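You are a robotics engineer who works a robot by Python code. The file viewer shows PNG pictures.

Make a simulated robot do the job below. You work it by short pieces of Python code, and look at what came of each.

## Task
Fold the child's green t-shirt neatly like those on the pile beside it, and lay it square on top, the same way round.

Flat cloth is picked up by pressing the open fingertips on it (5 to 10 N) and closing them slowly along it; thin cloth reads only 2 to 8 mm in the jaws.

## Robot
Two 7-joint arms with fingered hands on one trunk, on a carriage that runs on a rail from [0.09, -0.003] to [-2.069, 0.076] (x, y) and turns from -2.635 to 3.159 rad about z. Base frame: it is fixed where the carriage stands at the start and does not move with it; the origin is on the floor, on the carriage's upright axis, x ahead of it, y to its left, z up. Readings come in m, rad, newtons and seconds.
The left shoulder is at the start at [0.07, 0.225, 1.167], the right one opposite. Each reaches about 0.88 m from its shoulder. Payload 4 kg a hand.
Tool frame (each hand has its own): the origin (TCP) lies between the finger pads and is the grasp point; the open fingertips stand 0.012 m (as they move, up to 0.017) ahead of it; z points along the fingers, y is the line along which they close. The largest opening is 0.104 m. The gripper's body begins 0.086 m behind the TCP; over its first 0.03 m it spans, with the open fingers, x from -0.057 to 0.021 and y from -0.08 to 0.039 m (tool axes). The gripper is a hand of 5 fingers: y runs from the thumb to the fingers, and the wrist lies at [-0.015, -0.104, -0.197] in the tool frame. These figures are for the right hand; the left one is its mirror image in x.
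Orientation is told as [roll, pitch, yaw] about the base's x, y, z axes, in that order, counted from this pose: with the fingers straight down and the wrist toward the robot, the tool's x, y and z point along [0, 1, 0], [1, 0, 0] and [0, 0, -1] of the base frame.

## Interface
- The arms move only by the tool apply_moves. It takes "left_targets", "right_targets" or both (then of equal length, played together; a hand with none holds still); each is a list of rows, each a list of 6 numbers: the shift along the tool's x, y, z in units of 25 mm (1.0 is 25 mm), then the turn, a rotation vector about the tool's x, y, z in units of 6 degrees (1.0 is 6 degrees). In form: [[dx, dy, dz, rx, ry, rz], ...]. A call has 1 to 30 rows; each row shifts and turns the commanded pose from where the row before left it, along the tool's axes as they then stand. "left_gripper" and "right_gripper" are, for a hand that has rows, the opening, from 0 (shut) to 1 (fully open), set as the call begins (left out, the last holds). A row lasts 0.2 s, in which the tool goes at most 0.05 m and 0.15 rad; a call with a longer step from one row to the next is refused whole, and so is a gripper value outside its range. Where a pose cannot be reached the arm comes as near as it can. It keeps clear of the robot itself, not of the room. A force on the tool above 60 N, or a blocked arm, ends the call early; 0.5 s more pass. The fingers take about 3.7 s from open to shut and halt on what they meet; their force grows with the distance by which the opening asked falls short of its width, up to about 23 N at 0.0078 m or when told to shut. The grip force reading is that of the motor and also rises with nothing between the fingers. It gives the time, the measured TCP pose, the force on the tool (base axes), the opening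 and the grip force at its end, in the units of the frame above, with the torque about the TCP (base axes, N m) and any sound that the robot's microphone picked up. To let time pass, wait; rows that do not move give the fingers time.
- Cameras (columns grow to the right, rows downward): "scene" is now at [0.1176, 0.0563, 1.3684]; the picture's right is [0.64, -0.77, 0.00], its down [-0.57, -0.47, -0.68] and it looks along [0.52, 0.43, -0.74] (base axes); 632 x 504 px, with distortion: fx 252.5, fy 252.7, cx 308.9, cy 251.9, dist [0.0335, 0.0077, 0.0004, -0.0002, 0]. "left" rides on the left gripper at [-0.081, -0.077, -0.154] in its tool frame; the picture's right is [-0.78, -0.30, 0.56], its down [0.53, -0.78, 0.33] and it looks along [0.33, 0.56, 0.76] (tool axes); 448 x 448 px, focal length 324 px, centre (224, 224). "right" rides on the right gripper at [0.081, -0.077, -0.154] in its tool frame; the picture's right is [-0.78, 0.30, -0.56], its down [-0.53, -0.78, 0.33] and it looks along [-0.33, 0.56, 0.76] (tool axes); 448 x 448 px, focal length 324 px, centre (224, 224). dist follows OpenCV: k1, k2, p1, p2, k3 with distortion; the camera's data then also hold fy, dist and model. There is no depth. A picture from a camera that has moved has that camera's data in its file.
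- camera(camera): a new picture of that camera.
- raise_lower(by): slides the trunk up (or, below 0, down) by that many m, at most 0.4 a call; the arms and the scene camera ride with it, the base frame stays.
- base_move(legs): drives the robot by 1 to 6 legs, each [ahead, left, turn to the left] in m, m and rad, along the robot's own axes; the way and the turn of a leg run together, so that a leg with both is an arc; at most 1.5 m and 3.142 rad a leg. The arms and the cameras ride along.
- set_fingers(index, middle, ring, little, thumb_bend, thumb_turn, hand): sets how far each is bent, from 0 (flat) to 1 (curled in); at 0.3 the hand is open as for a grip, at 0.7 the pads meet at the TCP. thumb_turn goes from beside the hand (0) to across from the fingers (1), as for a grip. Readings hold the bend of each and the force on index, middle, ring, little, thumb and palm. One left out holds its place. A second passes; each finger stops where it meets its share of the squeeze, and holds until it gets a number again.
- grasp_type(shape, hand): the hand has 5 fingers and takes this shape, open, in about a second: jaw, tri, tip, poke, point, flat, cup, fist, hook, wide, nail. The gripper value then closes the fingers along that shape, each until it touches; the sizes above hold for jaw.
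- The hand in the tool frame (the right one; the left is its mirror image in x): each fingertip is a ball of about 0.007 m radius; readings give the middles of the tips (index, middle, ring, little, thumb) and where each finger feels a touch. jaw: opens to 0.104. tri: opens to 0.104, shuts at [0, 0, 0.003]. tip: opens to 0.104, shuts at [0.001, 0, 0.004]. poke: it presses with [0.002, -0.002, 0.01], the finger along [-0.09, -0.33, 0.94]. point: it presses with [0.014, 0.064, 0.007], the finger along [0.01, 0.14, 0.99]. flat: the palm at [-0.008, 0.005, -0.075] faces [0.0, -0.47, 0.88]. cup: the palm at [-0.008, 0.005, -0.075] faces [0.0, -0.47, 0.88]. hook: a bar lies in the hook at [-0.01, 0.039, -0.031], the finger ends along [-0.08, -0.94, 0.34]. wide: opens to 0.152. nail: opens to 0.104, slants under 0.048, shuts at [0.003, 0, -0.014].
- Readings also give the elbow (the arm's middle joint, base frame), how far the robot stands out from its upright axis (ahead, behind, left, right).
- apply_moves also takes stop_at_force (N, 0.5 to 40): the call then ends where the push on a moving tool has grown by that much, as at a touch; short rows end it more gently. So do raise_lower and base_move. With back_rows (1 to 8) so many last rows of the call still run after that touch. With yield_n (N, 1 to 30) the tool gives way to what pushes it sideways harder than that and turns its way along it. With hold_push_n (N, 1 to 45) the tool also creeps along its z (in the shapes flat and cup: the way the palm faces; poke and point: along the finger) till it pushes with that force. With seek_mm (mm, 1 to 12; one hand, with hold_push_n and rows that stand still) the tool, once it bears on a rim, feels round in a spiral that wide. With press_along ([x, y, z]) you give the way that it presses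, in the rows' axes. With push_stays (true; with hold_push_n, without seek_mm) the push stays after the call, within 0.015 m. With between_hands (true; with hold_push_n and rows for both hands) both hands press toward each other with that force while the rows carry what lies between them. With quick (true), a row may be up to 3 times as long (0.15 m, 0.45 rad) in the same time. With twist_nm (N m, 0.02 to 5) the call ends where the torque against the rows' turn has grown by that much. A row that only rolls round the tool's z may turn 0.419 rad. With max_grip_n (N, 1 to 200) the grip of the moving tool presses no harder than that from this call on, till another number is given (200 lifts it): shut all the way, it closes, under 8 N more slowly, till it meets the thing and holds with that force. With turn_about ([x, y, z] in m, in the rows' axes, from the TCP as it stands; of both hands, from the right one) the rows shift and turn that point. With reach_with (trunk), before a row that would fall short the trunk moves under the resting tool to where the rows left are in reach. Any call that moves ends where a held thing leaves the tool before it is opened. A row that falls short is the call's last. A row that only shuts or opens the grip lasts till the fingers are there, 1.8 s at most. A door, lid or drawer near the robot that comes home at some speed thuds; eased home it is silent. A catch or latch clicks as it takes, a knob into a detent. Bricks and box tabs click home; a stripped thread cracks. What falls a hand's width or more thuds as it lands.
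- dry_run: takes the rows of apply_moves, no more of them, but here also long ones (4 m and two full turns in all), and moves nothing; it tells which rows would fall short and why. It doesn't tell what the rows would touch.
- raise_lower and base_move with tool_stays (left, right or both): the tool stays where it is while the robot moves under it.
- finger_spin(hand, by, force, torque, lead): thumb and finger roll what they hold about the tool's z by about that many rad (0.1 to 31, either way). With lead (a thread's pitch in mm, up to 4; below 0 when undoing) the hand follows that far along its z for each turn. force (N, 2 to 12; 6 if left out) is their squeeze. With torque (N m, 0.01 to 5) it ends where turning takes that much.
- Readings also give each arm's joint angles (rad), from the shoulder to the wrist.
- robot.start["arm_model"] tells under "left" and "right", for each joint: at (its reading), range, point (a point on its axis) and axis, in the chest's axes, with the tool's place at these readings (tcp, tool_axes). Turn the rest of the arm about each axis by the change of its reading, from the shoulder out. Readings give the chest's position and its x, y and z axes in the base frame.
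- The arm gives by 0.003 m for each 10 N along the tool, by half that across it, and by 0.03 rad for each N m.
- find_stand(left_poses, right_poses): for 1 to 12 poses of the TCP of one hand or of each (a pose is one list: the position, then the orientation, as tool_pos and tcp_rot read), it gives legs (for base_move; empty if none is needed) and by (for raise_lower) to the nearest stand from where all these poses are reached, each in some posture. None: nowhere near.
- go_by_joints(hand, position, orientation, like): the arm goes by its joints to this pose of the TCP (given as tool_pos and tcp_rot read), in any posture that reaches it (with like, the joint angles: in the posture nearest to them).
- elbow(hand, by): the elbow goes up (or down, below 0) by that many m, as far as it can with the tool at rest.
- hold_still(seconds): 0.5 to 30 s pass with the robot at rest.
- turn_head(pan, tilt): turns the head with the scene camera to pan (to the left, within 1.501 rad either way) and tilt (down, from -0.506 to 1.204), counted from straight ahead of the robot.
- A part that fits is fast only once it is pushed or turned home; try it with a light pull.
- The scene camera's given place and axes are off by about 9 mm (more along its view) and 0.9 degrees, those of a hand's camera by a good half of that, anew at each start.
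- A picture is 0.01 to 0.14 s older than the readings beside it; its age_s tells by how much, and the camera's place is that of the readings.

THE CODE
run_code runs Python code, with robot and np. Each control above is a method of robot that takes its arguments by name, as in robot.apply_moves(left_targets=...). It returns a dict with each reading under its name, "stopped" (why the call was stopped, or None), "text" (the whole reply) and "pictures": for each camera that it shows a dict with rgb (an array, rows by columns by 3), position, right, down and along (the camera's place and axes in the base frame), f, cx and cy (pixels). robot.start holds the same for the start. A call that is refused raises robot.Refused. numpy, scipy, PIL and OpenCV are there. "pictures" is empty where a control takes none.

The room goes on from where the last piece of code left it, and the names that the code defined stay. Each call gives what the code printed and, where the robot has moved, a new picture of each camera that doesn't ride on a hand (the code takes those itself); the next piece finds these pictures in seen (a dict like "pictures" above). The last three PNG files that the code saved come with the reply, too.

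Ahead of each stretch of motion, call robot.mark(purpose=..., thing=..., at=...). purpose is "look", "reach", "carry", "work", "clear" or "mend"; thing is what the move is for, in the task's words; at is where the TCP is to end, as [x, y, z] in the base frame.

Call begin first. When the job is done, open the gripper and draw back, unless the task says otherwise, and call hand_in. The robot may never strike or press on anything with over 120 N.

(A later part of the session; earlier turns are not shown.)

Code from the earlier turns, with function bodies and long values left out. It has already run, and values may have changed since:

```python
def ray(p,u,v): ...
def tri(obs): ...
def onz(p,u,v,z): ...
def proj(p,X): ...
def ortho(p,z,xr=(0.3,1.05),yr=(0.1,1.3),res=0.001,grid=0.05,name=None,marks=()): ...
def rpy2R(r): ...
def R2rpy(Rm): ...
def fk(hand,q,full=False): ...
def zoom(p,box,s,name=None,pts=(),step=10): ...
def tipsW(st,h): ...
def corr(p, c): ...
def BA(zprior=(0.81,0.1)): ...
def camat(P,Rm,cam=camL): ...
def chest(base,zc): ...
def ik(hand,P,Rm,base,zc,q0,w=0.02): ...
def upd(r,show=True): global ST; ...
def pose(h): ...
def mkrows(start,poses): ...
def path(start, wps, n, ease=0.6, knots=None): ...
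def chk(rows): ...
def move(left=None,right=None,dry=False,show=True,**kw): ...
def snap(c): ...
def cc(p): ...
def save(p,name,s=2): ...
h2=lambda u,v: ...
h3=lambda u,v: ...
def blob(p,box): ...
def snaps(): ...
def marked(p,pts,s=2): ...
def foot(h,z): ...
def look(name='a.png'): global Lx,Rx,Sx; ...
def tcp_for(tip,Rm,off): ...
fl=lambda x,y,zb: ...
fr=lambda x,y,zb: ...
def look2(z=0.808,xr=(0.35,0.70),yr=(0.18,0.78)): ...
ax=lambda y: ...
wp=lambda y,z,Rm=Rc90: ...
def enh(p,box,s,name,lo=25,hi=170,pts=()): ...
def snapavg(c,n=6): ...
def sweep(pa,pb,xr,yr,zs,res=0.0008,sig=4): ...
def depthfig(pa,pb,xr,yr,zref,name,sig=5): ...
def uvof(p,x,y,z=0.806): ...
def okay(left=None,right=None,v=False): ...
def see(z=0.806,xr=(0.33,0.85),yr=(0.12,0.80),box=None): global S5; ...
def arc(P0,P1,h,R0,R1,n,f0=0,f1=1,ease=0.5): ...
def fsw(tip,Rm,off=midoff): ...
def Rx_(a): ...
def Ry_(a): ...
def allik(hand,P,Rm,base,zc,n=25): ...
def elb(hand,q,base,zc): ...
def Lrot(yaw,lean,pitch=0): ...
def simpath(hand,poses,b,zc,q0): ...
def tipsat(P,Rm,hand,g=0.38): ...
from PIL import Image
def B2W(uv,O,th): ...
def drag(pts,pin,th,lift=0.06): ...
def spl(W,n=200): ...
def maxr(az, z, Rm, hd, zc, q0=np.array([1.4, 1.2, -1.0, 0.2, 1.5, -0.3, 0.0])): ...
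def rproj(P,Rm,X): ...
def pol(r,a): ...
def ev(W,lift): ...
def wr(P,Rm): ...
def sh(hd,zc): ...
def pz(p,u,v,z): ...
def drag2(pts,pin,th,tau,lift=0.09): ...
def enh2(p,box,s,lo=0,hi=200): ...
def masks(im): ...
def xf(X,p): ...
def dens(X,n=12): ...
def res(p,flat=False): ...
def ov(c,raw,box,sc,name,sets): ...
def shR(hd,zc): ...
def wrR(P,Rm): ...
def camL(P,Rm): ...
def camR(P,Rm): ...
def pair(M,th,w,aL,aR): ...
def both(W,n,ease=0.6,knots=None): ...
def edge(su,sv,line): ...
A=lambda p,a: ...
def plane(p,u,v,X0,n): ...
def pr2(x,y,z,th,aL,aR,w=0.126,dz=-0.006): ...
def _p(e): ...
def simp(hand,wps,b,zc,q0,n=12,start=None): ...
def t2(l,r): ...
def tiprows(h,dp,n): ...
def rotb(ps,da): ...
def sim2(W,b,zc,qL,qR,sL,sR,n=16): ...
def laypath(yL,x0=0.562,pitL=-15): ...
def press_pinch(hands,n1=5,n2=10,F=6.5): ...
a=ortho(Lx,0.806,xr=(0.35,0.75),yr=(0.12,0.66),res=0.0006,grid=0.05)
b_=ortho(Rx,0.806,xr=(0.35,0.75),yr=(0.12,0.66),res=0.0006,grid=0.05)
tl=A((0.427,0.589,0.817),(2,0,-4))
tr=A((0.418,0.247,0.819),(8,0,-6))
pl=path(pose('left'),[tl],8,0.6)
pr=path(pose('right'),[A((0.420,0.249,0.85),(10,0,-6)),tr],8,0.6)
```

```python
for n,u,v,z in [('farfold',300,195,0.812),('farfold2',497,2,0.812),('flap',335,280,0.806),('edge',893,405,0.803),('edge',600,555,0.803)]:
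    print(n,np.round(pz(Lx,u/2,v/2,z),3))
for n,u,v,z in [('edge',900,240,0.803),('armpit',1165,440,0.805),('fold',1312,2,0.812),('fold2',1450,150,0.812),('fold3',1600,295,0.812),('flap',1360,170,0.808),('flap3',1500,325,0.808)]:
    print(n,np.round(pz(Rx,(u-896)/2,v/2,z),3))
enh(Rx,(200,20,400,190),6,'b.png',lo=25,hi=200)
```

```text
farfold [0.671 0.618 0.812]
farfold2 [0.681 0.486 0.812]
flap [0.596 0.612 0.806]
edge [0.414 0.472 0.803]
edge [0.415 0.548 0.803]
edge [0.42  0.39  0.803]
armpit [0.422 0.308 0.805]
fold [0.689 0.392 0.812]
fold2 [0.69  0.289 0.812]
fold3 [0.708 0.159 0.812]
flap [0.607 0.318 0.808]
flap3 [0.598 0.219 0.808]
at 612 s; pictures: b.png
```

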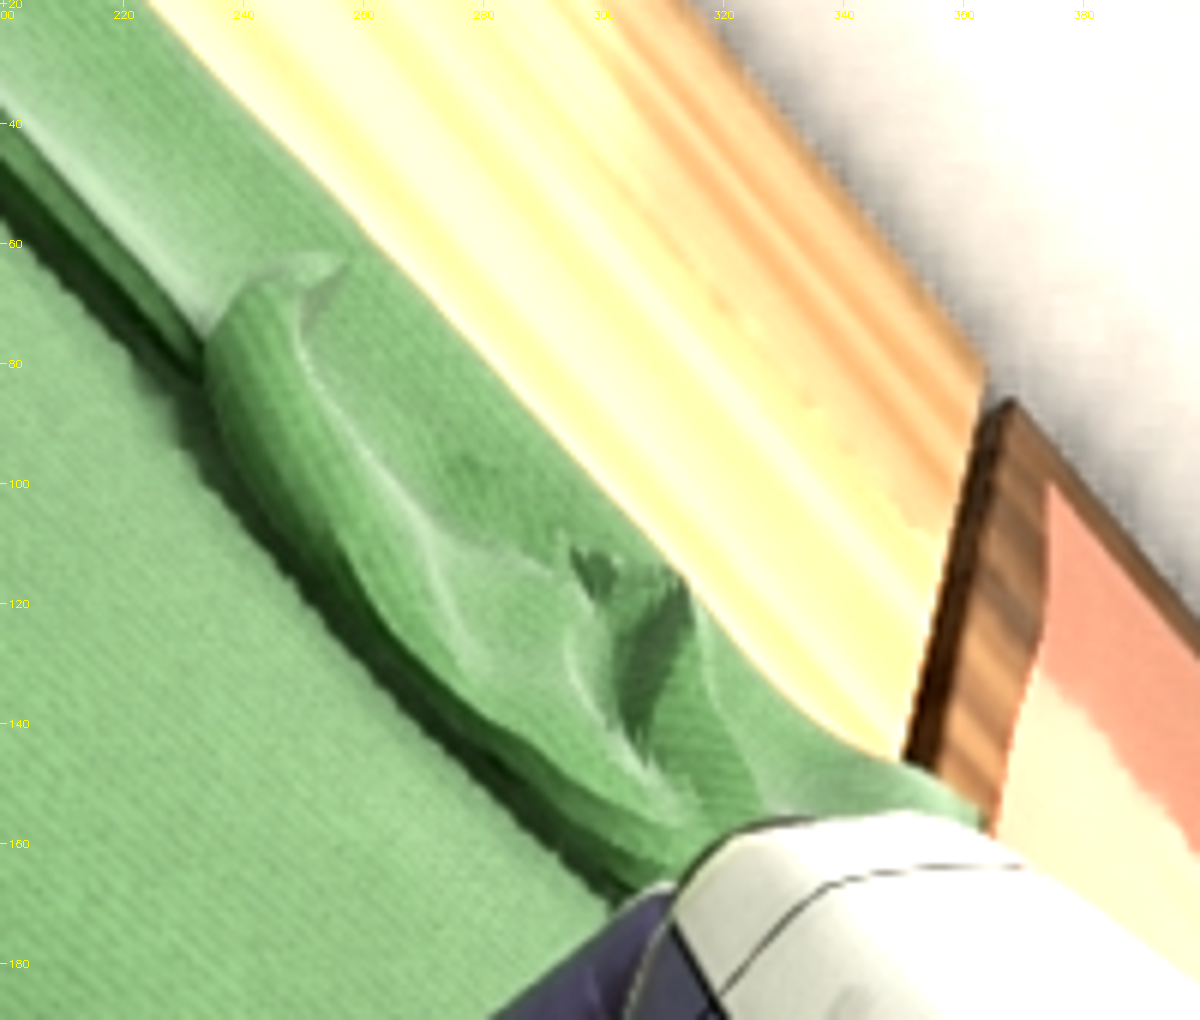

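```python
dz=0.0045
WL=[A((0.440,0.588,0.846+dz),(2,0,0)),A((0.478,0.589,0.862+dz),(2,0,6)),A((0.515,0.590,0.850+dz),(2,0,12)),A((0.530,0.590,0.834+dz),(2,0,15))]
WR=[A((0.438,0.248,0.858+dz),(8,0,-1)),A((0.492,0.250,0.880+dz),(8,0,6)),A((0.547,0.251,0.862+dz),(8,0,12)),A((0.568,0.252,0.841+dz),(8,0,15))]
k=[0,0.29,0.57,0.83,1]
pl=path(pose('left'),WL,15,0.5,k);pr=path(pose('right'),WR,15,0.5,k)
if okay(pl,pr,True):
    robot.mark(purpose='work',thing="green t-shirt, near side fold",at=[0.53,0.59,0.834])
    move(pl,pr)
    look();ortho(Sx,0.808,xr=(0.28,0.92),yr=(0.05,0.85),res=0.001,name='c.png');
```

```text
ok
t 615.8 stopped: None base [0.0914, -0.0004, 0.268] chest [0.0895, -0.0033, 1.104]
  left [0.5296, 0.5901, 0.8341] [0.0, 0.271, 0.035] F [0.0, 0.2, -0.1] w 0.0 g 23.3 ff [0.1, 0.0, 0.0, 0.0, 0.1, 0.0] q [0.798, 0.97, -0.506, 1.375, 1.124, -1.464, -0.115]
  right [0.5685, 0.2525, 0.8419] [-0.002, 0.265, 0.14] F [-0.9, 0.6, 0.3] w 0.0 g 23.0 ff [0.0, 0.1, 0.1, 0.1, 0.0, 0.1] q [1.452, -0.016, -1.557, 1.391, 1.072, -1.552, 1.536]
  >> left joints allow a turn about the tool's z of: [1.222, -2.618]
  >> right joints allow a turn about the tool's z of: [0.873, -2.443]
at 616 s; pictures: scene, a.png, c.png
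```

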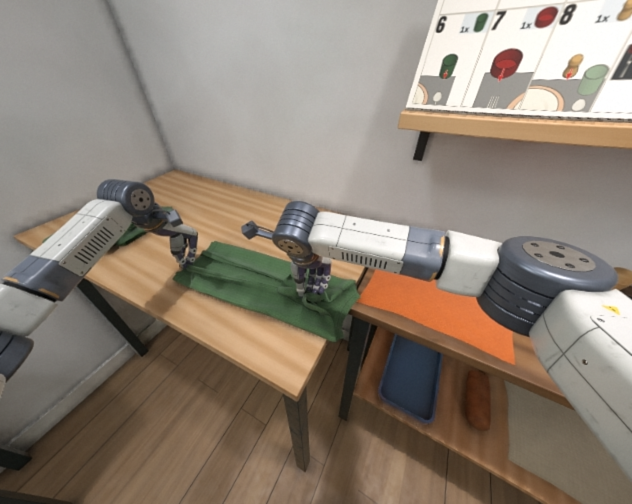

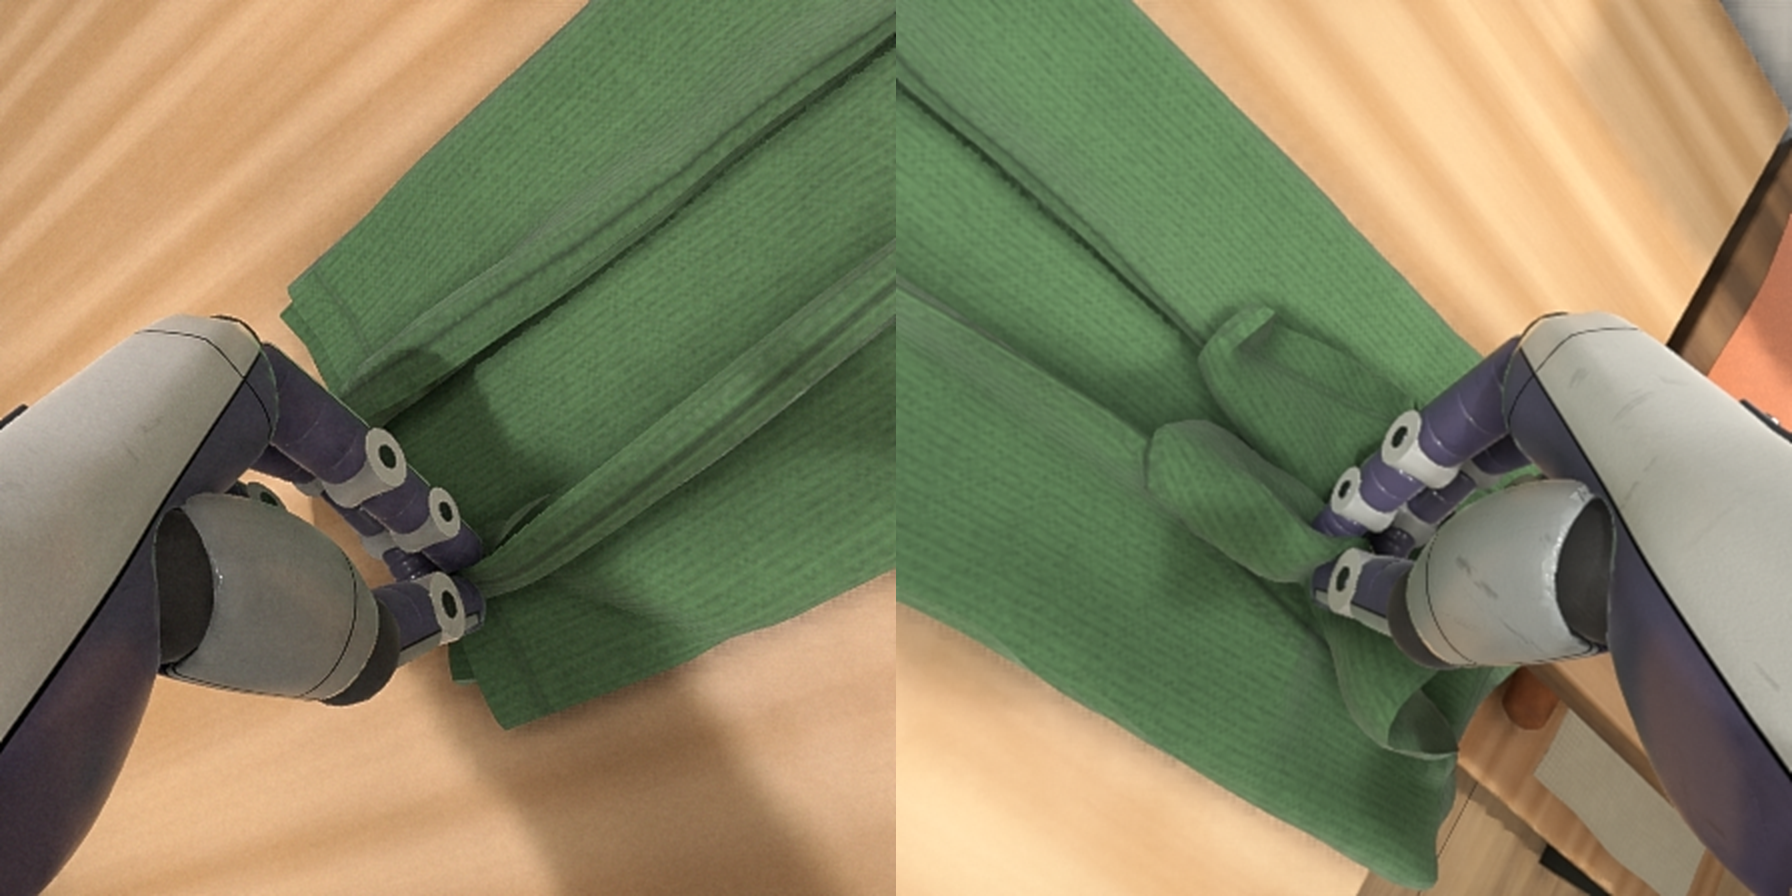

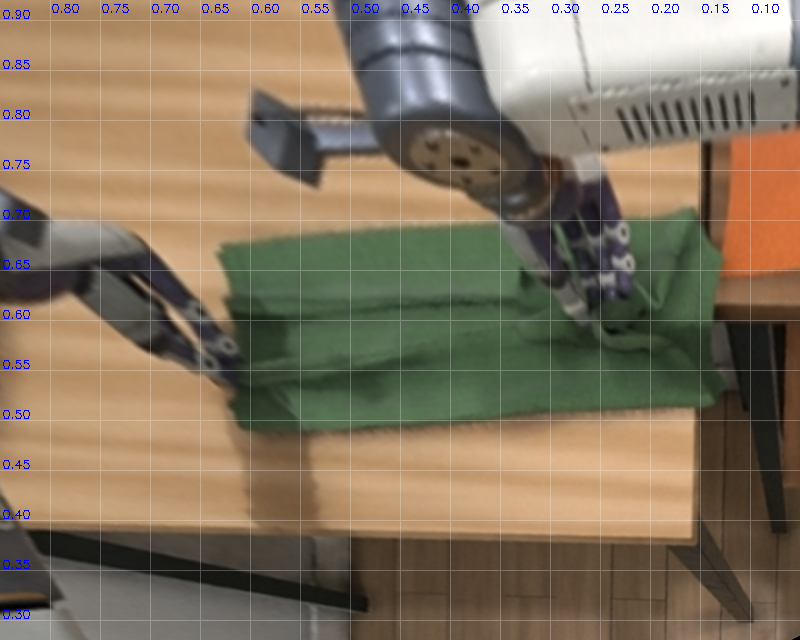

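```python
for n,u,v,z in [('farfold',288,290,0.809),('farfold2',590,2,0.809),('near',506,728,0.806),('near',720,645,0.806),('near',893,570,0.806),('hem bottom',452,680,0.802)]:
    print(n,np.round(pz(Lx,u/2,v/2,z),3))
for n,u,v,z in [('far',1135,2,0.81),('far',1310,180,0.81),('far',1480,355,0.81),('near',900,602,0.807),('near',1170,745,0.807),('near',1400,882,0.807),('nearend',1437,880,0.807)]:
    print(n,np.round(pz(Rx,(u-896)/2,v/2,z),3))
```

```text
farfold [0.664 0.618 0.809]
farfold2 [0.676 0.47  0.809]
near [0.482 0.608 0.806]
near [0.479 0.537 0.806]
near [0.48  0.491 0.806]
hem bottom [0.502 0.621 0.802]
far [0.678 0.41  0.81 ]
far [0.68  0.333 0.81 ]
far [0.682 0.239 0.81 ]
near [0.496 0.336 0.807]
near [0.503 0.252 0.807]
near [0.506 0.154 0.807]
nearend [0.514 0.14  0.807]
at 616 s; pictures: none, as the robot has not moved
```

```python
PL,RL=pose('left');PR,RR=pose('right')
l0=(PL+[0.007,0,-0.003],RL);r0=(PR+[0.0,0,-0.003],RR)
pl=path((PL,RL),[l0],3,0)+[l0]*2+path(l0,[A((0.548,0.588,0.868),(4,0,13)),A((0.52,0.57,0.92),(22,0,0))],10,0.6)
pr=path((PR,RR),[r0],3,0)+[r0]*2+path(r0,[A((0.582,0.256,0.878),(10,0,13)),A((0.60,0.30,0.93),(32,0,0))],10,0.6)
if okay(pl,pr,True):
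    robot.mark(purpose='clear',thing="green t-shirt, near side fold",at=[0.52,0.57,0.92])
    move(pl,pr,left_gripper=0.35,right_gripper=0.36)
    look();ortho(Sx,0.808,xr=(0.28,0.92),yr=(0.05,0.85),res=0.001,name='c.png');
```

```text
ok
t 619.2 stopped: None base [0.0914, -0.0004, 0.268] chest [0.0895, -0.0032, 1.1036]
  left [0.5193, 0.5698, 0.9194] [-0.007, -0.002, 0.384] F [-0.1, 0.3, -0.1] w 0.0367 g 0.0 ff [0.0, 0.0, 0.0, 0.1, 0.0, 0.0] q [0.644, 1.138, -0.335, 1.78, 1.004, -1.388, 0.449]
  right [0.6003, 0.3001, 0.9301] [0.002, -0.003, 0.56] F [-0.9, 0.2, 0.4] w 0.0377 g 0.0 ff [0.0, 0.1, 0.1, 0.0, 0.0, 0.1] q [1.585, -0.016, -1.518, 1.407, 0.983, -1.353, 1.178]
  >> left joints allow a turn about the tool's z of: [2.967, -2.967]
  >> right joints allow a turn about the tool's z of: [1.047, -1.92]
at 619 s; pictures: scene, a.png, c.png
```

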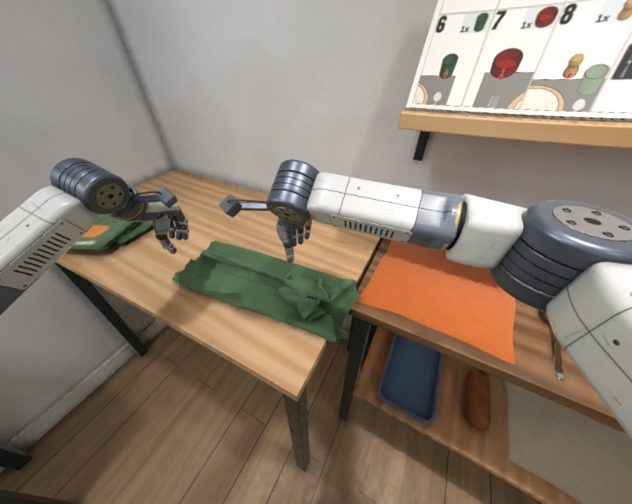

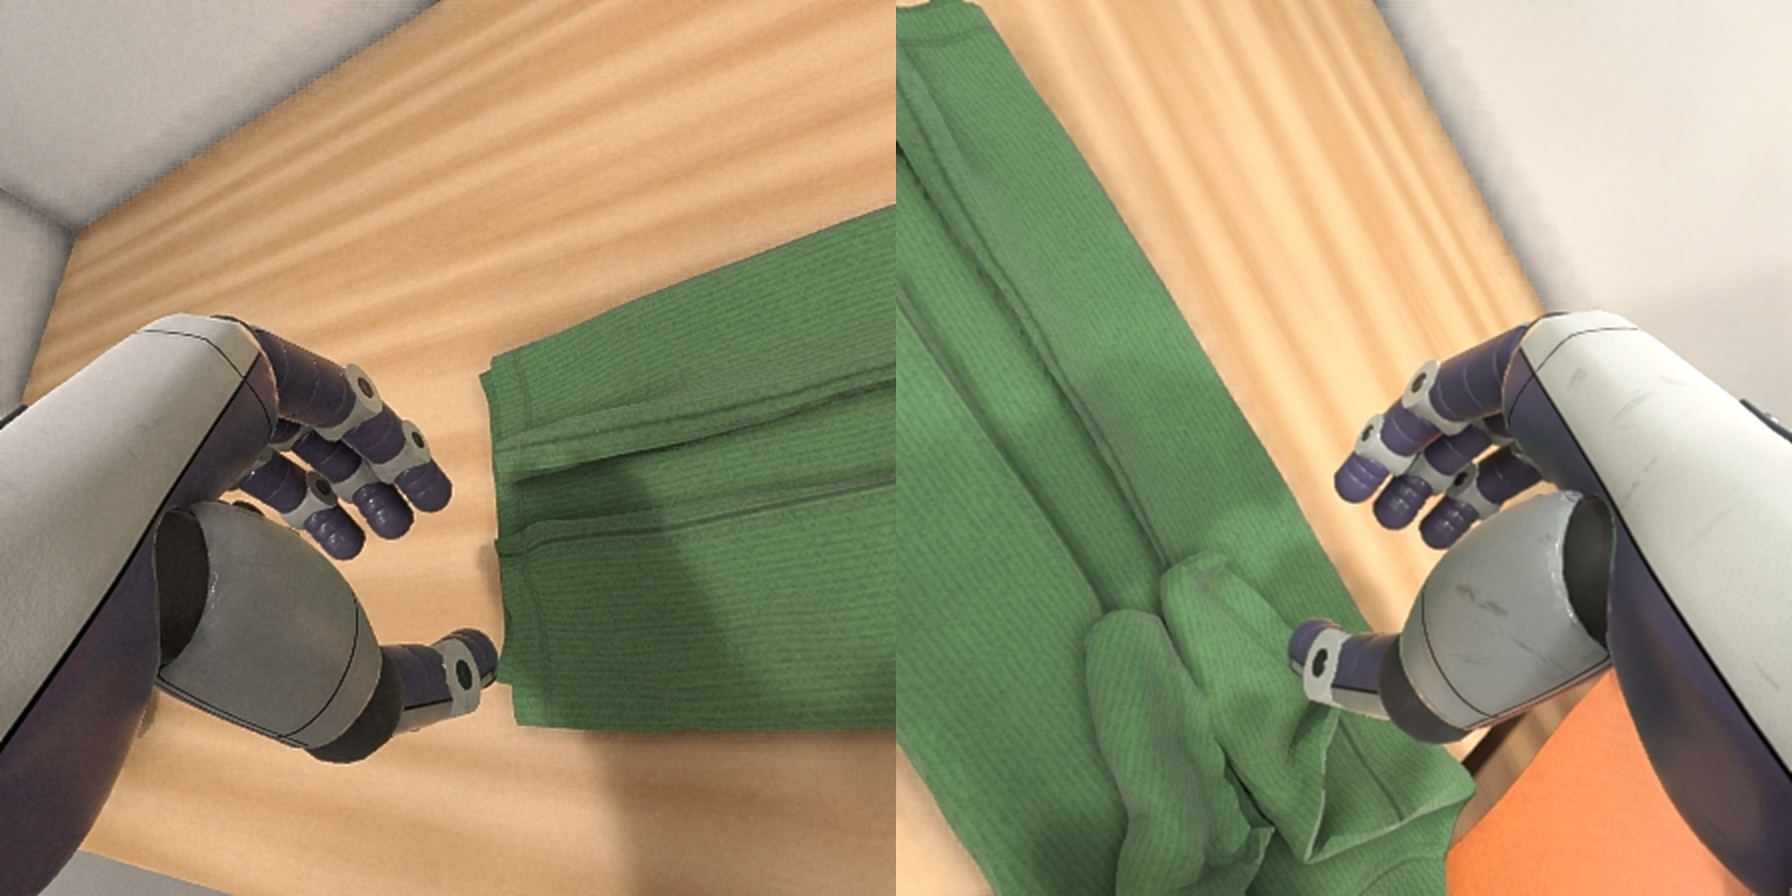

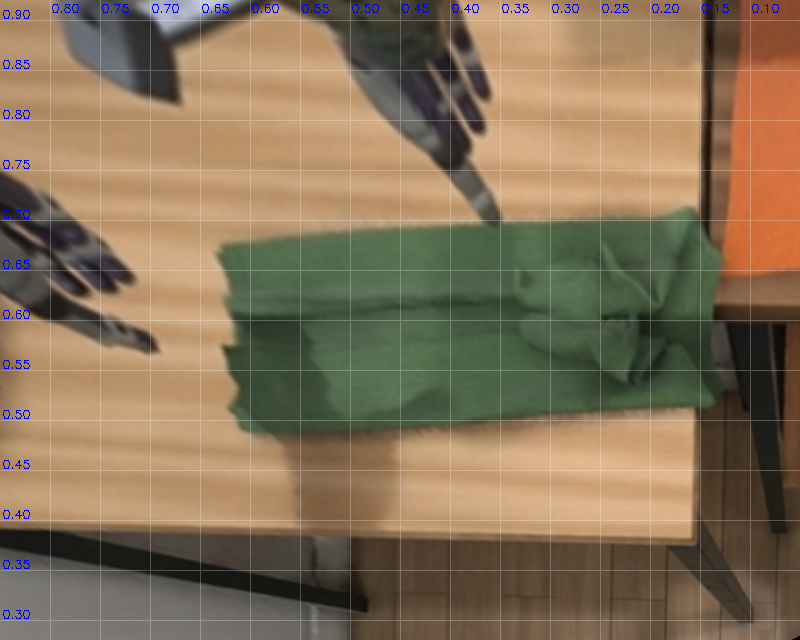

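```python
enh(Sx,(255,245,375,350),9,'b.png',lo=25,hi=150)
enh(Rx,(60,250,320,448),4,'a.png',lo=25,hi=190)
```

```text
at 619 s; pictures: b.png, a.png
```

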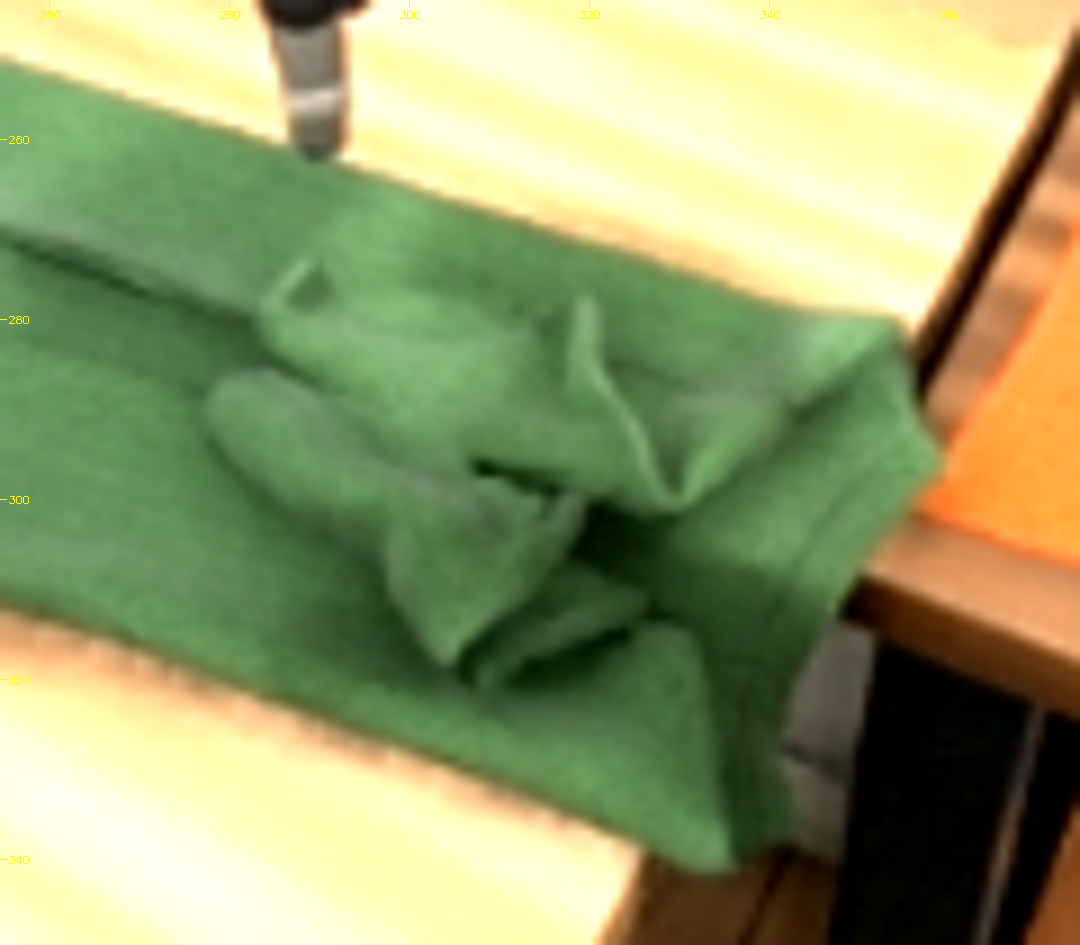

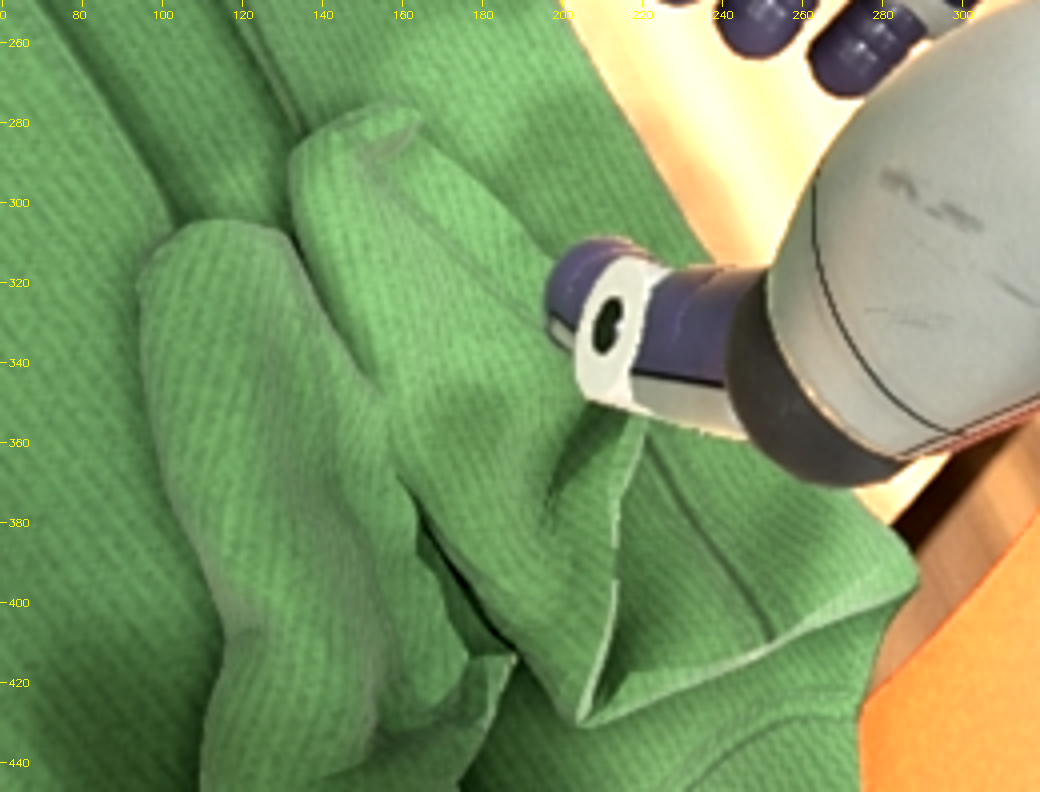

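```python
for n,s,r_ in [('tip',(319,299.5),(187.5,413.5)),('farslv corner',(329.5,300.5),(205,430)),('far sh',(355,280.5),(288,393)),('armpitN',(278,290),(95,317)),('farcuff',(289,273.5),(163,277))]:
    X,e=tri([(Sx,*s),(Rx,*r_)]);print(n,np.round(X,3),np.round(e,4))
for u,v in [(304,318),(298,307),(308,321),(326,311),(331,314),(335,340)]:
    print((u,v),[np.round(pz(Sx,u,v,z),3)[:2] for z in (0.81,0.83,0.85)])
```

```text
tip [0.588 0.213 0.824] [0.0051 0.0051]
farslv corner [0.597 0.19  0.821] [0.0072 0.0072]
far sh [0.686 0.153 0.824] [0.0072 0.0072]
armpitN [0.561 0.316 0.835] [0.006 0.006]
farcuff [0.621 0.316 0.839] [0.0049 0.0049]
(304, 318) [array([0.538, 0.224]), array([0.526, 0.217]), array([0.513, 0.211])]
(298, 307) [array([0.56 , 0.252]), array([0.547, 0.244]), array([0.533, 0.237])]
(308, 321) [array([0.535, 0.212]), array([0.523, 0.206]), array([0.51 , 0.199])]
(326, 311) [array([0.58 , 0.186]), array([0.566, 0.18 ]), array([0.552, 0.175])]
(331, 314) [array([0.577, 0.171]), array([0.563, 0.167]), array([0.549, 0.162])]
(335, 340) [array([0.518, 0.137]), array([0.507, 0.134]), array([0.495, 0.13 ])]
at 619 s; pictures: none, as the robot has not moved
```

```python
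R1=Rx
pr=path(pose('right'),[A((0.60,0.215,0.895),(22,0,-4))],7,0.6)
if okay(None,pr,True):
    robot.mark(purpose='reach',thing="green t-shirt, bunched near sleeve",at=[0.58,0.23,0.85])
    move(None,pr)
    look();enh(Rx,(20,180,300,448),4,'b.png',lo=25,hi=190)
```

```text
ok
t 621.1 stopped: None base [0.0914, -0.0004, 0.268] chest [0.0897, -0.0035, 1.1032]
  left [0.5196, 0.5697, 0.9195] [-0.007, -0.002, 0.382] F [0.0, 0.3, -0.2] w 0.0367 g 0.1 ff [0.1, 0.0, 0.0, 0.0, 0.0, 0.0] q [0.648, 1.136, -0.335, 1.778, 1.004, -1.389, 0.447]
  right [0.5998, 0.2141, 0.8947] [0.005, -0.066, 0.387] F [-0.8, 0.4, 0.4] w 0.0377 g 0.0 ff [0.1, 0.0, 0.0, 0.0, 0.1, 0.0] q [1.536, 0.201, -1.588, 1.745, 0.824, -1.457, 1.473]
  >> right joints allow a turn about the tool's z of: [1.92, -3.142]
at 621 s; pictures: scene, a.png, b.png
```

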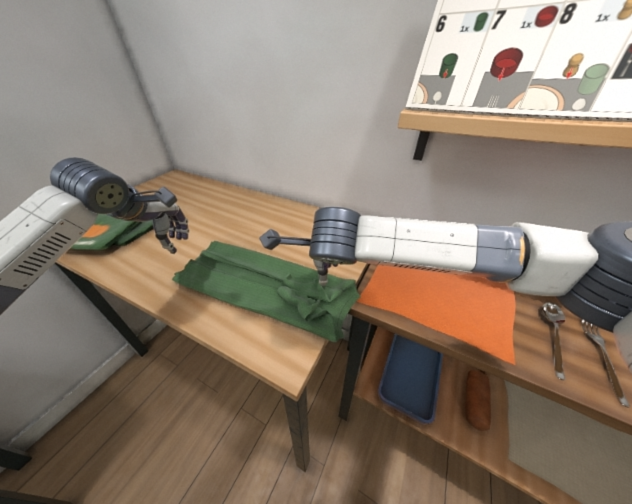

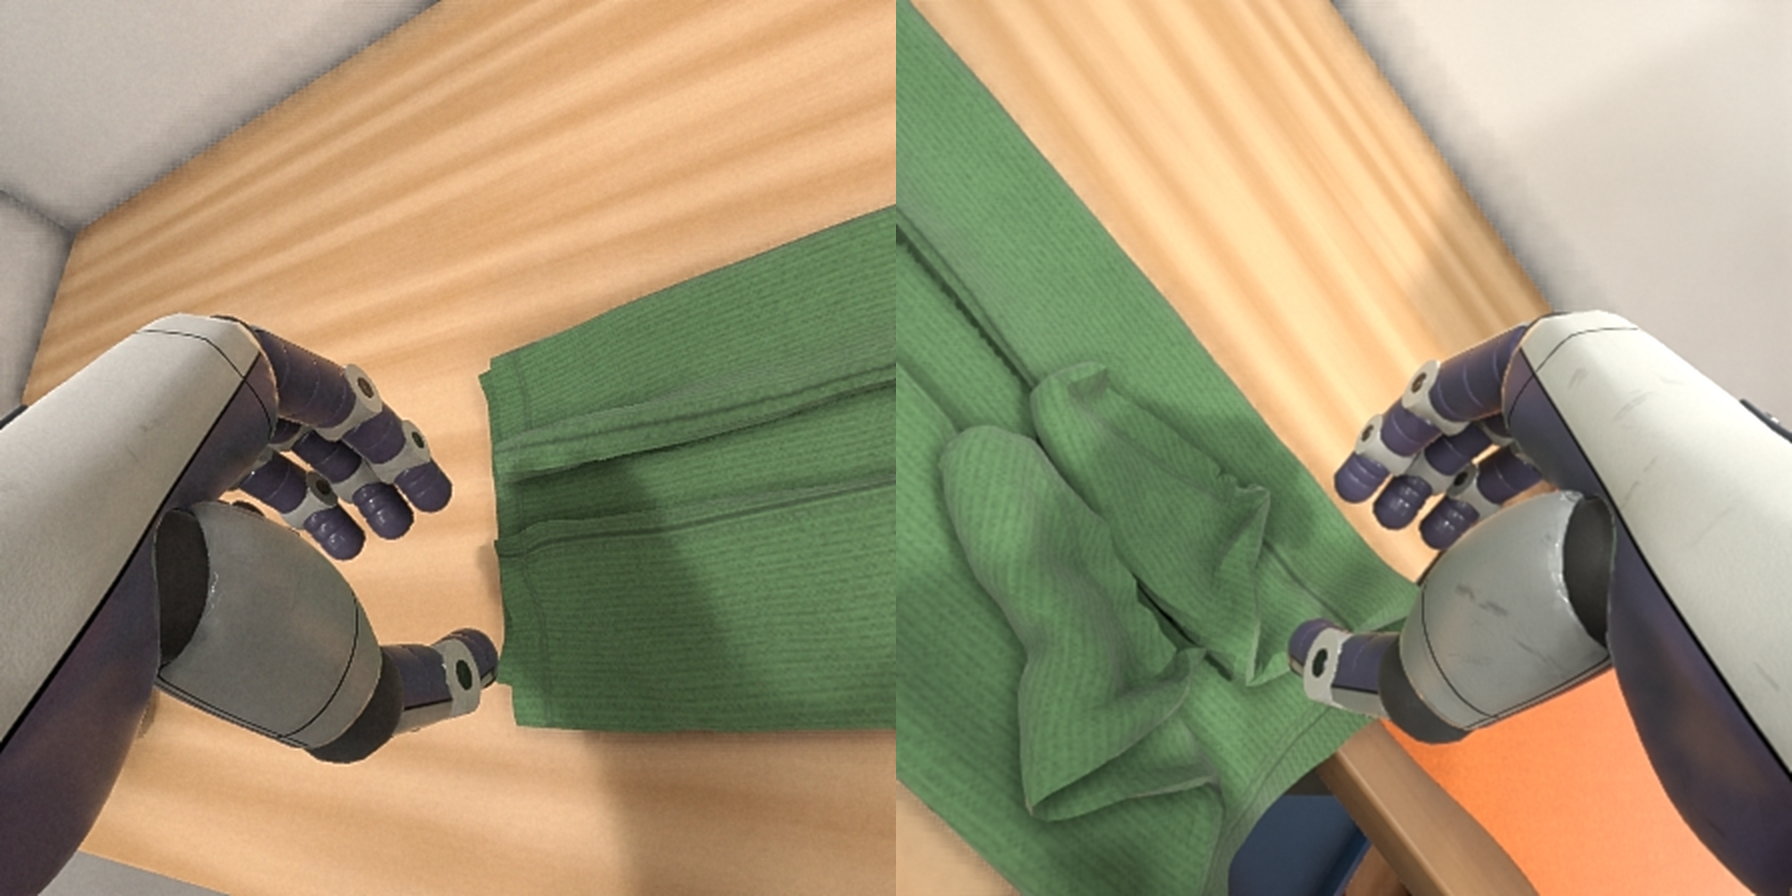

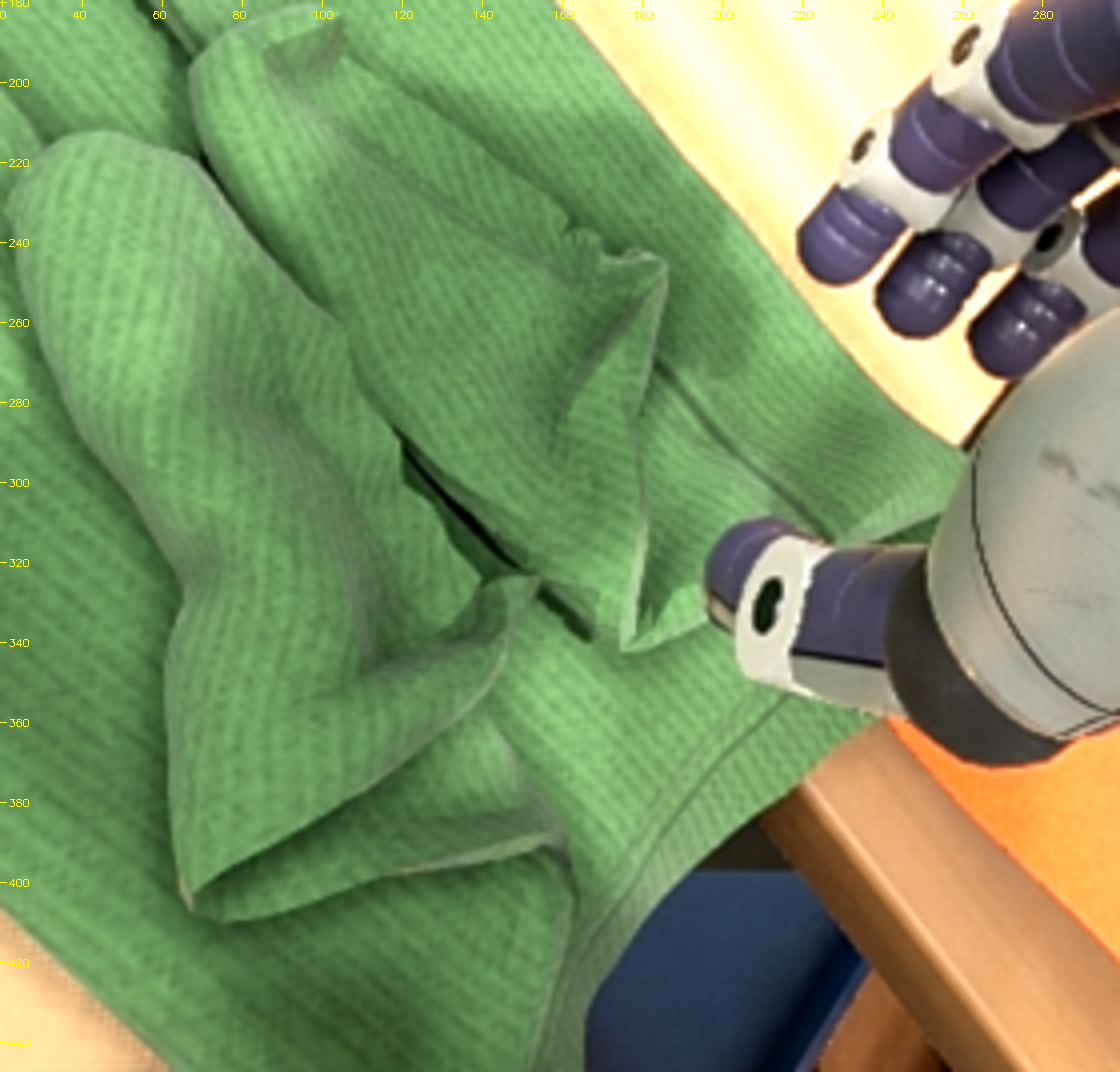

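```python
for n,a,b_ in [('cuff tip',(187.5,413.5),(154,323.5)),('farslv corner',(205,430),(175.5,342)),('armpitN',(95,317),(22,230)),('farcuff',(163,277),(106,183.5)),('farcuff top',(221,355),(186,246)),('seam',(252,409),(228,314)),('kink',(115,404),(65.5,324))]:
    X,e=tri([(R1,*a),(Rx,*b_)]);print(n,np.round(X,3),np.round(e,4))
for n,s,r_ in [('apex',(304,318),(67,406)),('fold',(326,311),(160,390)),('tip',(319,299.5),(154,323.5))]:
    X,e=tri([(Sx,*s),(Rx,*r_)]);print(n,np.round(X,3),np.round(e,4))
for u,v in [(67,406),(160,390),(154,323.5),(120,295),(70,220),(100,340)]:
    print((u,v),[np.round(pz(Rx,u,v,z),3)[:2] for z in (0.81,0.82,0.83,0.84)])
```

```text
cuff tip [0.586 0.213 0.818] [0.0007 0.0007]
farslv corner [0.594 0.19  0.811] [0.0001 0.0001]
armpitN [0.562 0.319 0.812] [0.0001 0.0001]
farcuff [0.626 0.317 0.823] [0.0016 0.0016]
farcuff top [0.616 0.244 0.863] [0.003 0.003]
seam [0.636 0.176 0.824] [0.0012 0.0012]
kink [0.548 0.253 0.801] [0.0005 0.0005]
apex [0.517 0.217 0.838] [0.0039 0.0039]
fold [0.559 0.181 0.833] [0.004 0.004]
tip [0.588 0.212 0.826] [0.0043 0.0043]
(67, 406) [array([0.518, 0.214]), array([0.517, 0.216]), array([0.515, 0.218]), array([0.514, 0.22 ])]
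(160, 390) [array([0.563, 0.175]), array([0.56 , 0.179]), array([0.557, 0.182]), array([0.554, 0.186])]
(154, 323.5) [array([0.591, 0.211]), array([0.586, 0.213]), array([0.582, 0.215]), array([0.577, 0.217])]
(120, 295) [array([0.585, 0.244]), array([0.581, 0.244]), array([0.577, 0.245]), array([0.573, 0.245])]
(70, 220) [array([0.593, 0.309]), array([0.588, 0.307]), array([0.584, 0.305]), array([0.579, 0.302])]
(100, 340) [array([0.555, 0.23 ]), array([0.552, 0.231]), array([0.549, 0.232]), array([0.547, 0.233])]
at 621 s; pictures: none, as the robot has not moved
```

```python
o=(6,0,10)
p1=path(pose('right'),[A((0.51,0.228,0.875),(10,0,6)),A((0.472,0.231,0.845),o),A((0.474,0.231,0.832),o)],10,0.6)
p2=path(p1[-1],[A((0.53,0.233,0.832),o),A((0.585,0.236,0.835),o),A((0.61,0.238,0.845),o),A((0.625,0.235,0.885),(14,0,4))],16,0.4)
if okay(None,p1+p2,True):
    robot.mark(purpose='work',thing="green t-shirt, smoothing the near sleeve flat",at=[0.625,0.235,0.885])
    move(None,p1+p2)
    look();enh(Rx,(20,180,300,448),4,'b.png',lo=25,hi=190);enh(Sx,(255,245,375,350),9,'c.png',lo=25,hi=150)
```

```text
ok
t 626.7 stopped: None base [0.0914, -0.0004, 0.268] chest [0.0896, -0.0034, 1.1025]
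  left [0.5197, 0.5701, 0.9197] [-0.007, -0.002, 0.382] F [-0.1, 0.3, 0.0] w 0.0367 g 0.1 ff [0.0, 0.0, 0.1, 0.0, 0.0, 0.0] q [0.658, 1.145, -0.349, 1.777, 1.011, -1.384, 0.45]
  right [0.6244, 0.2357, 0.8859] [-0.003, 0.07, 0.243] F [-0.7, 0.4, 0.4] w 0.0376 g 0.1 ff [0.0, 0.0, 0.0, 0.0, 0.0, 0.0] q [1.518, 0.082, -1.543, 1.47, 0.946, -1.501, 1.424]
  >> right joints allow a turn about the tool's z of: [1.222, -2.269]
at 627 s; pictures: scene, a.png, b.png, c.png
```

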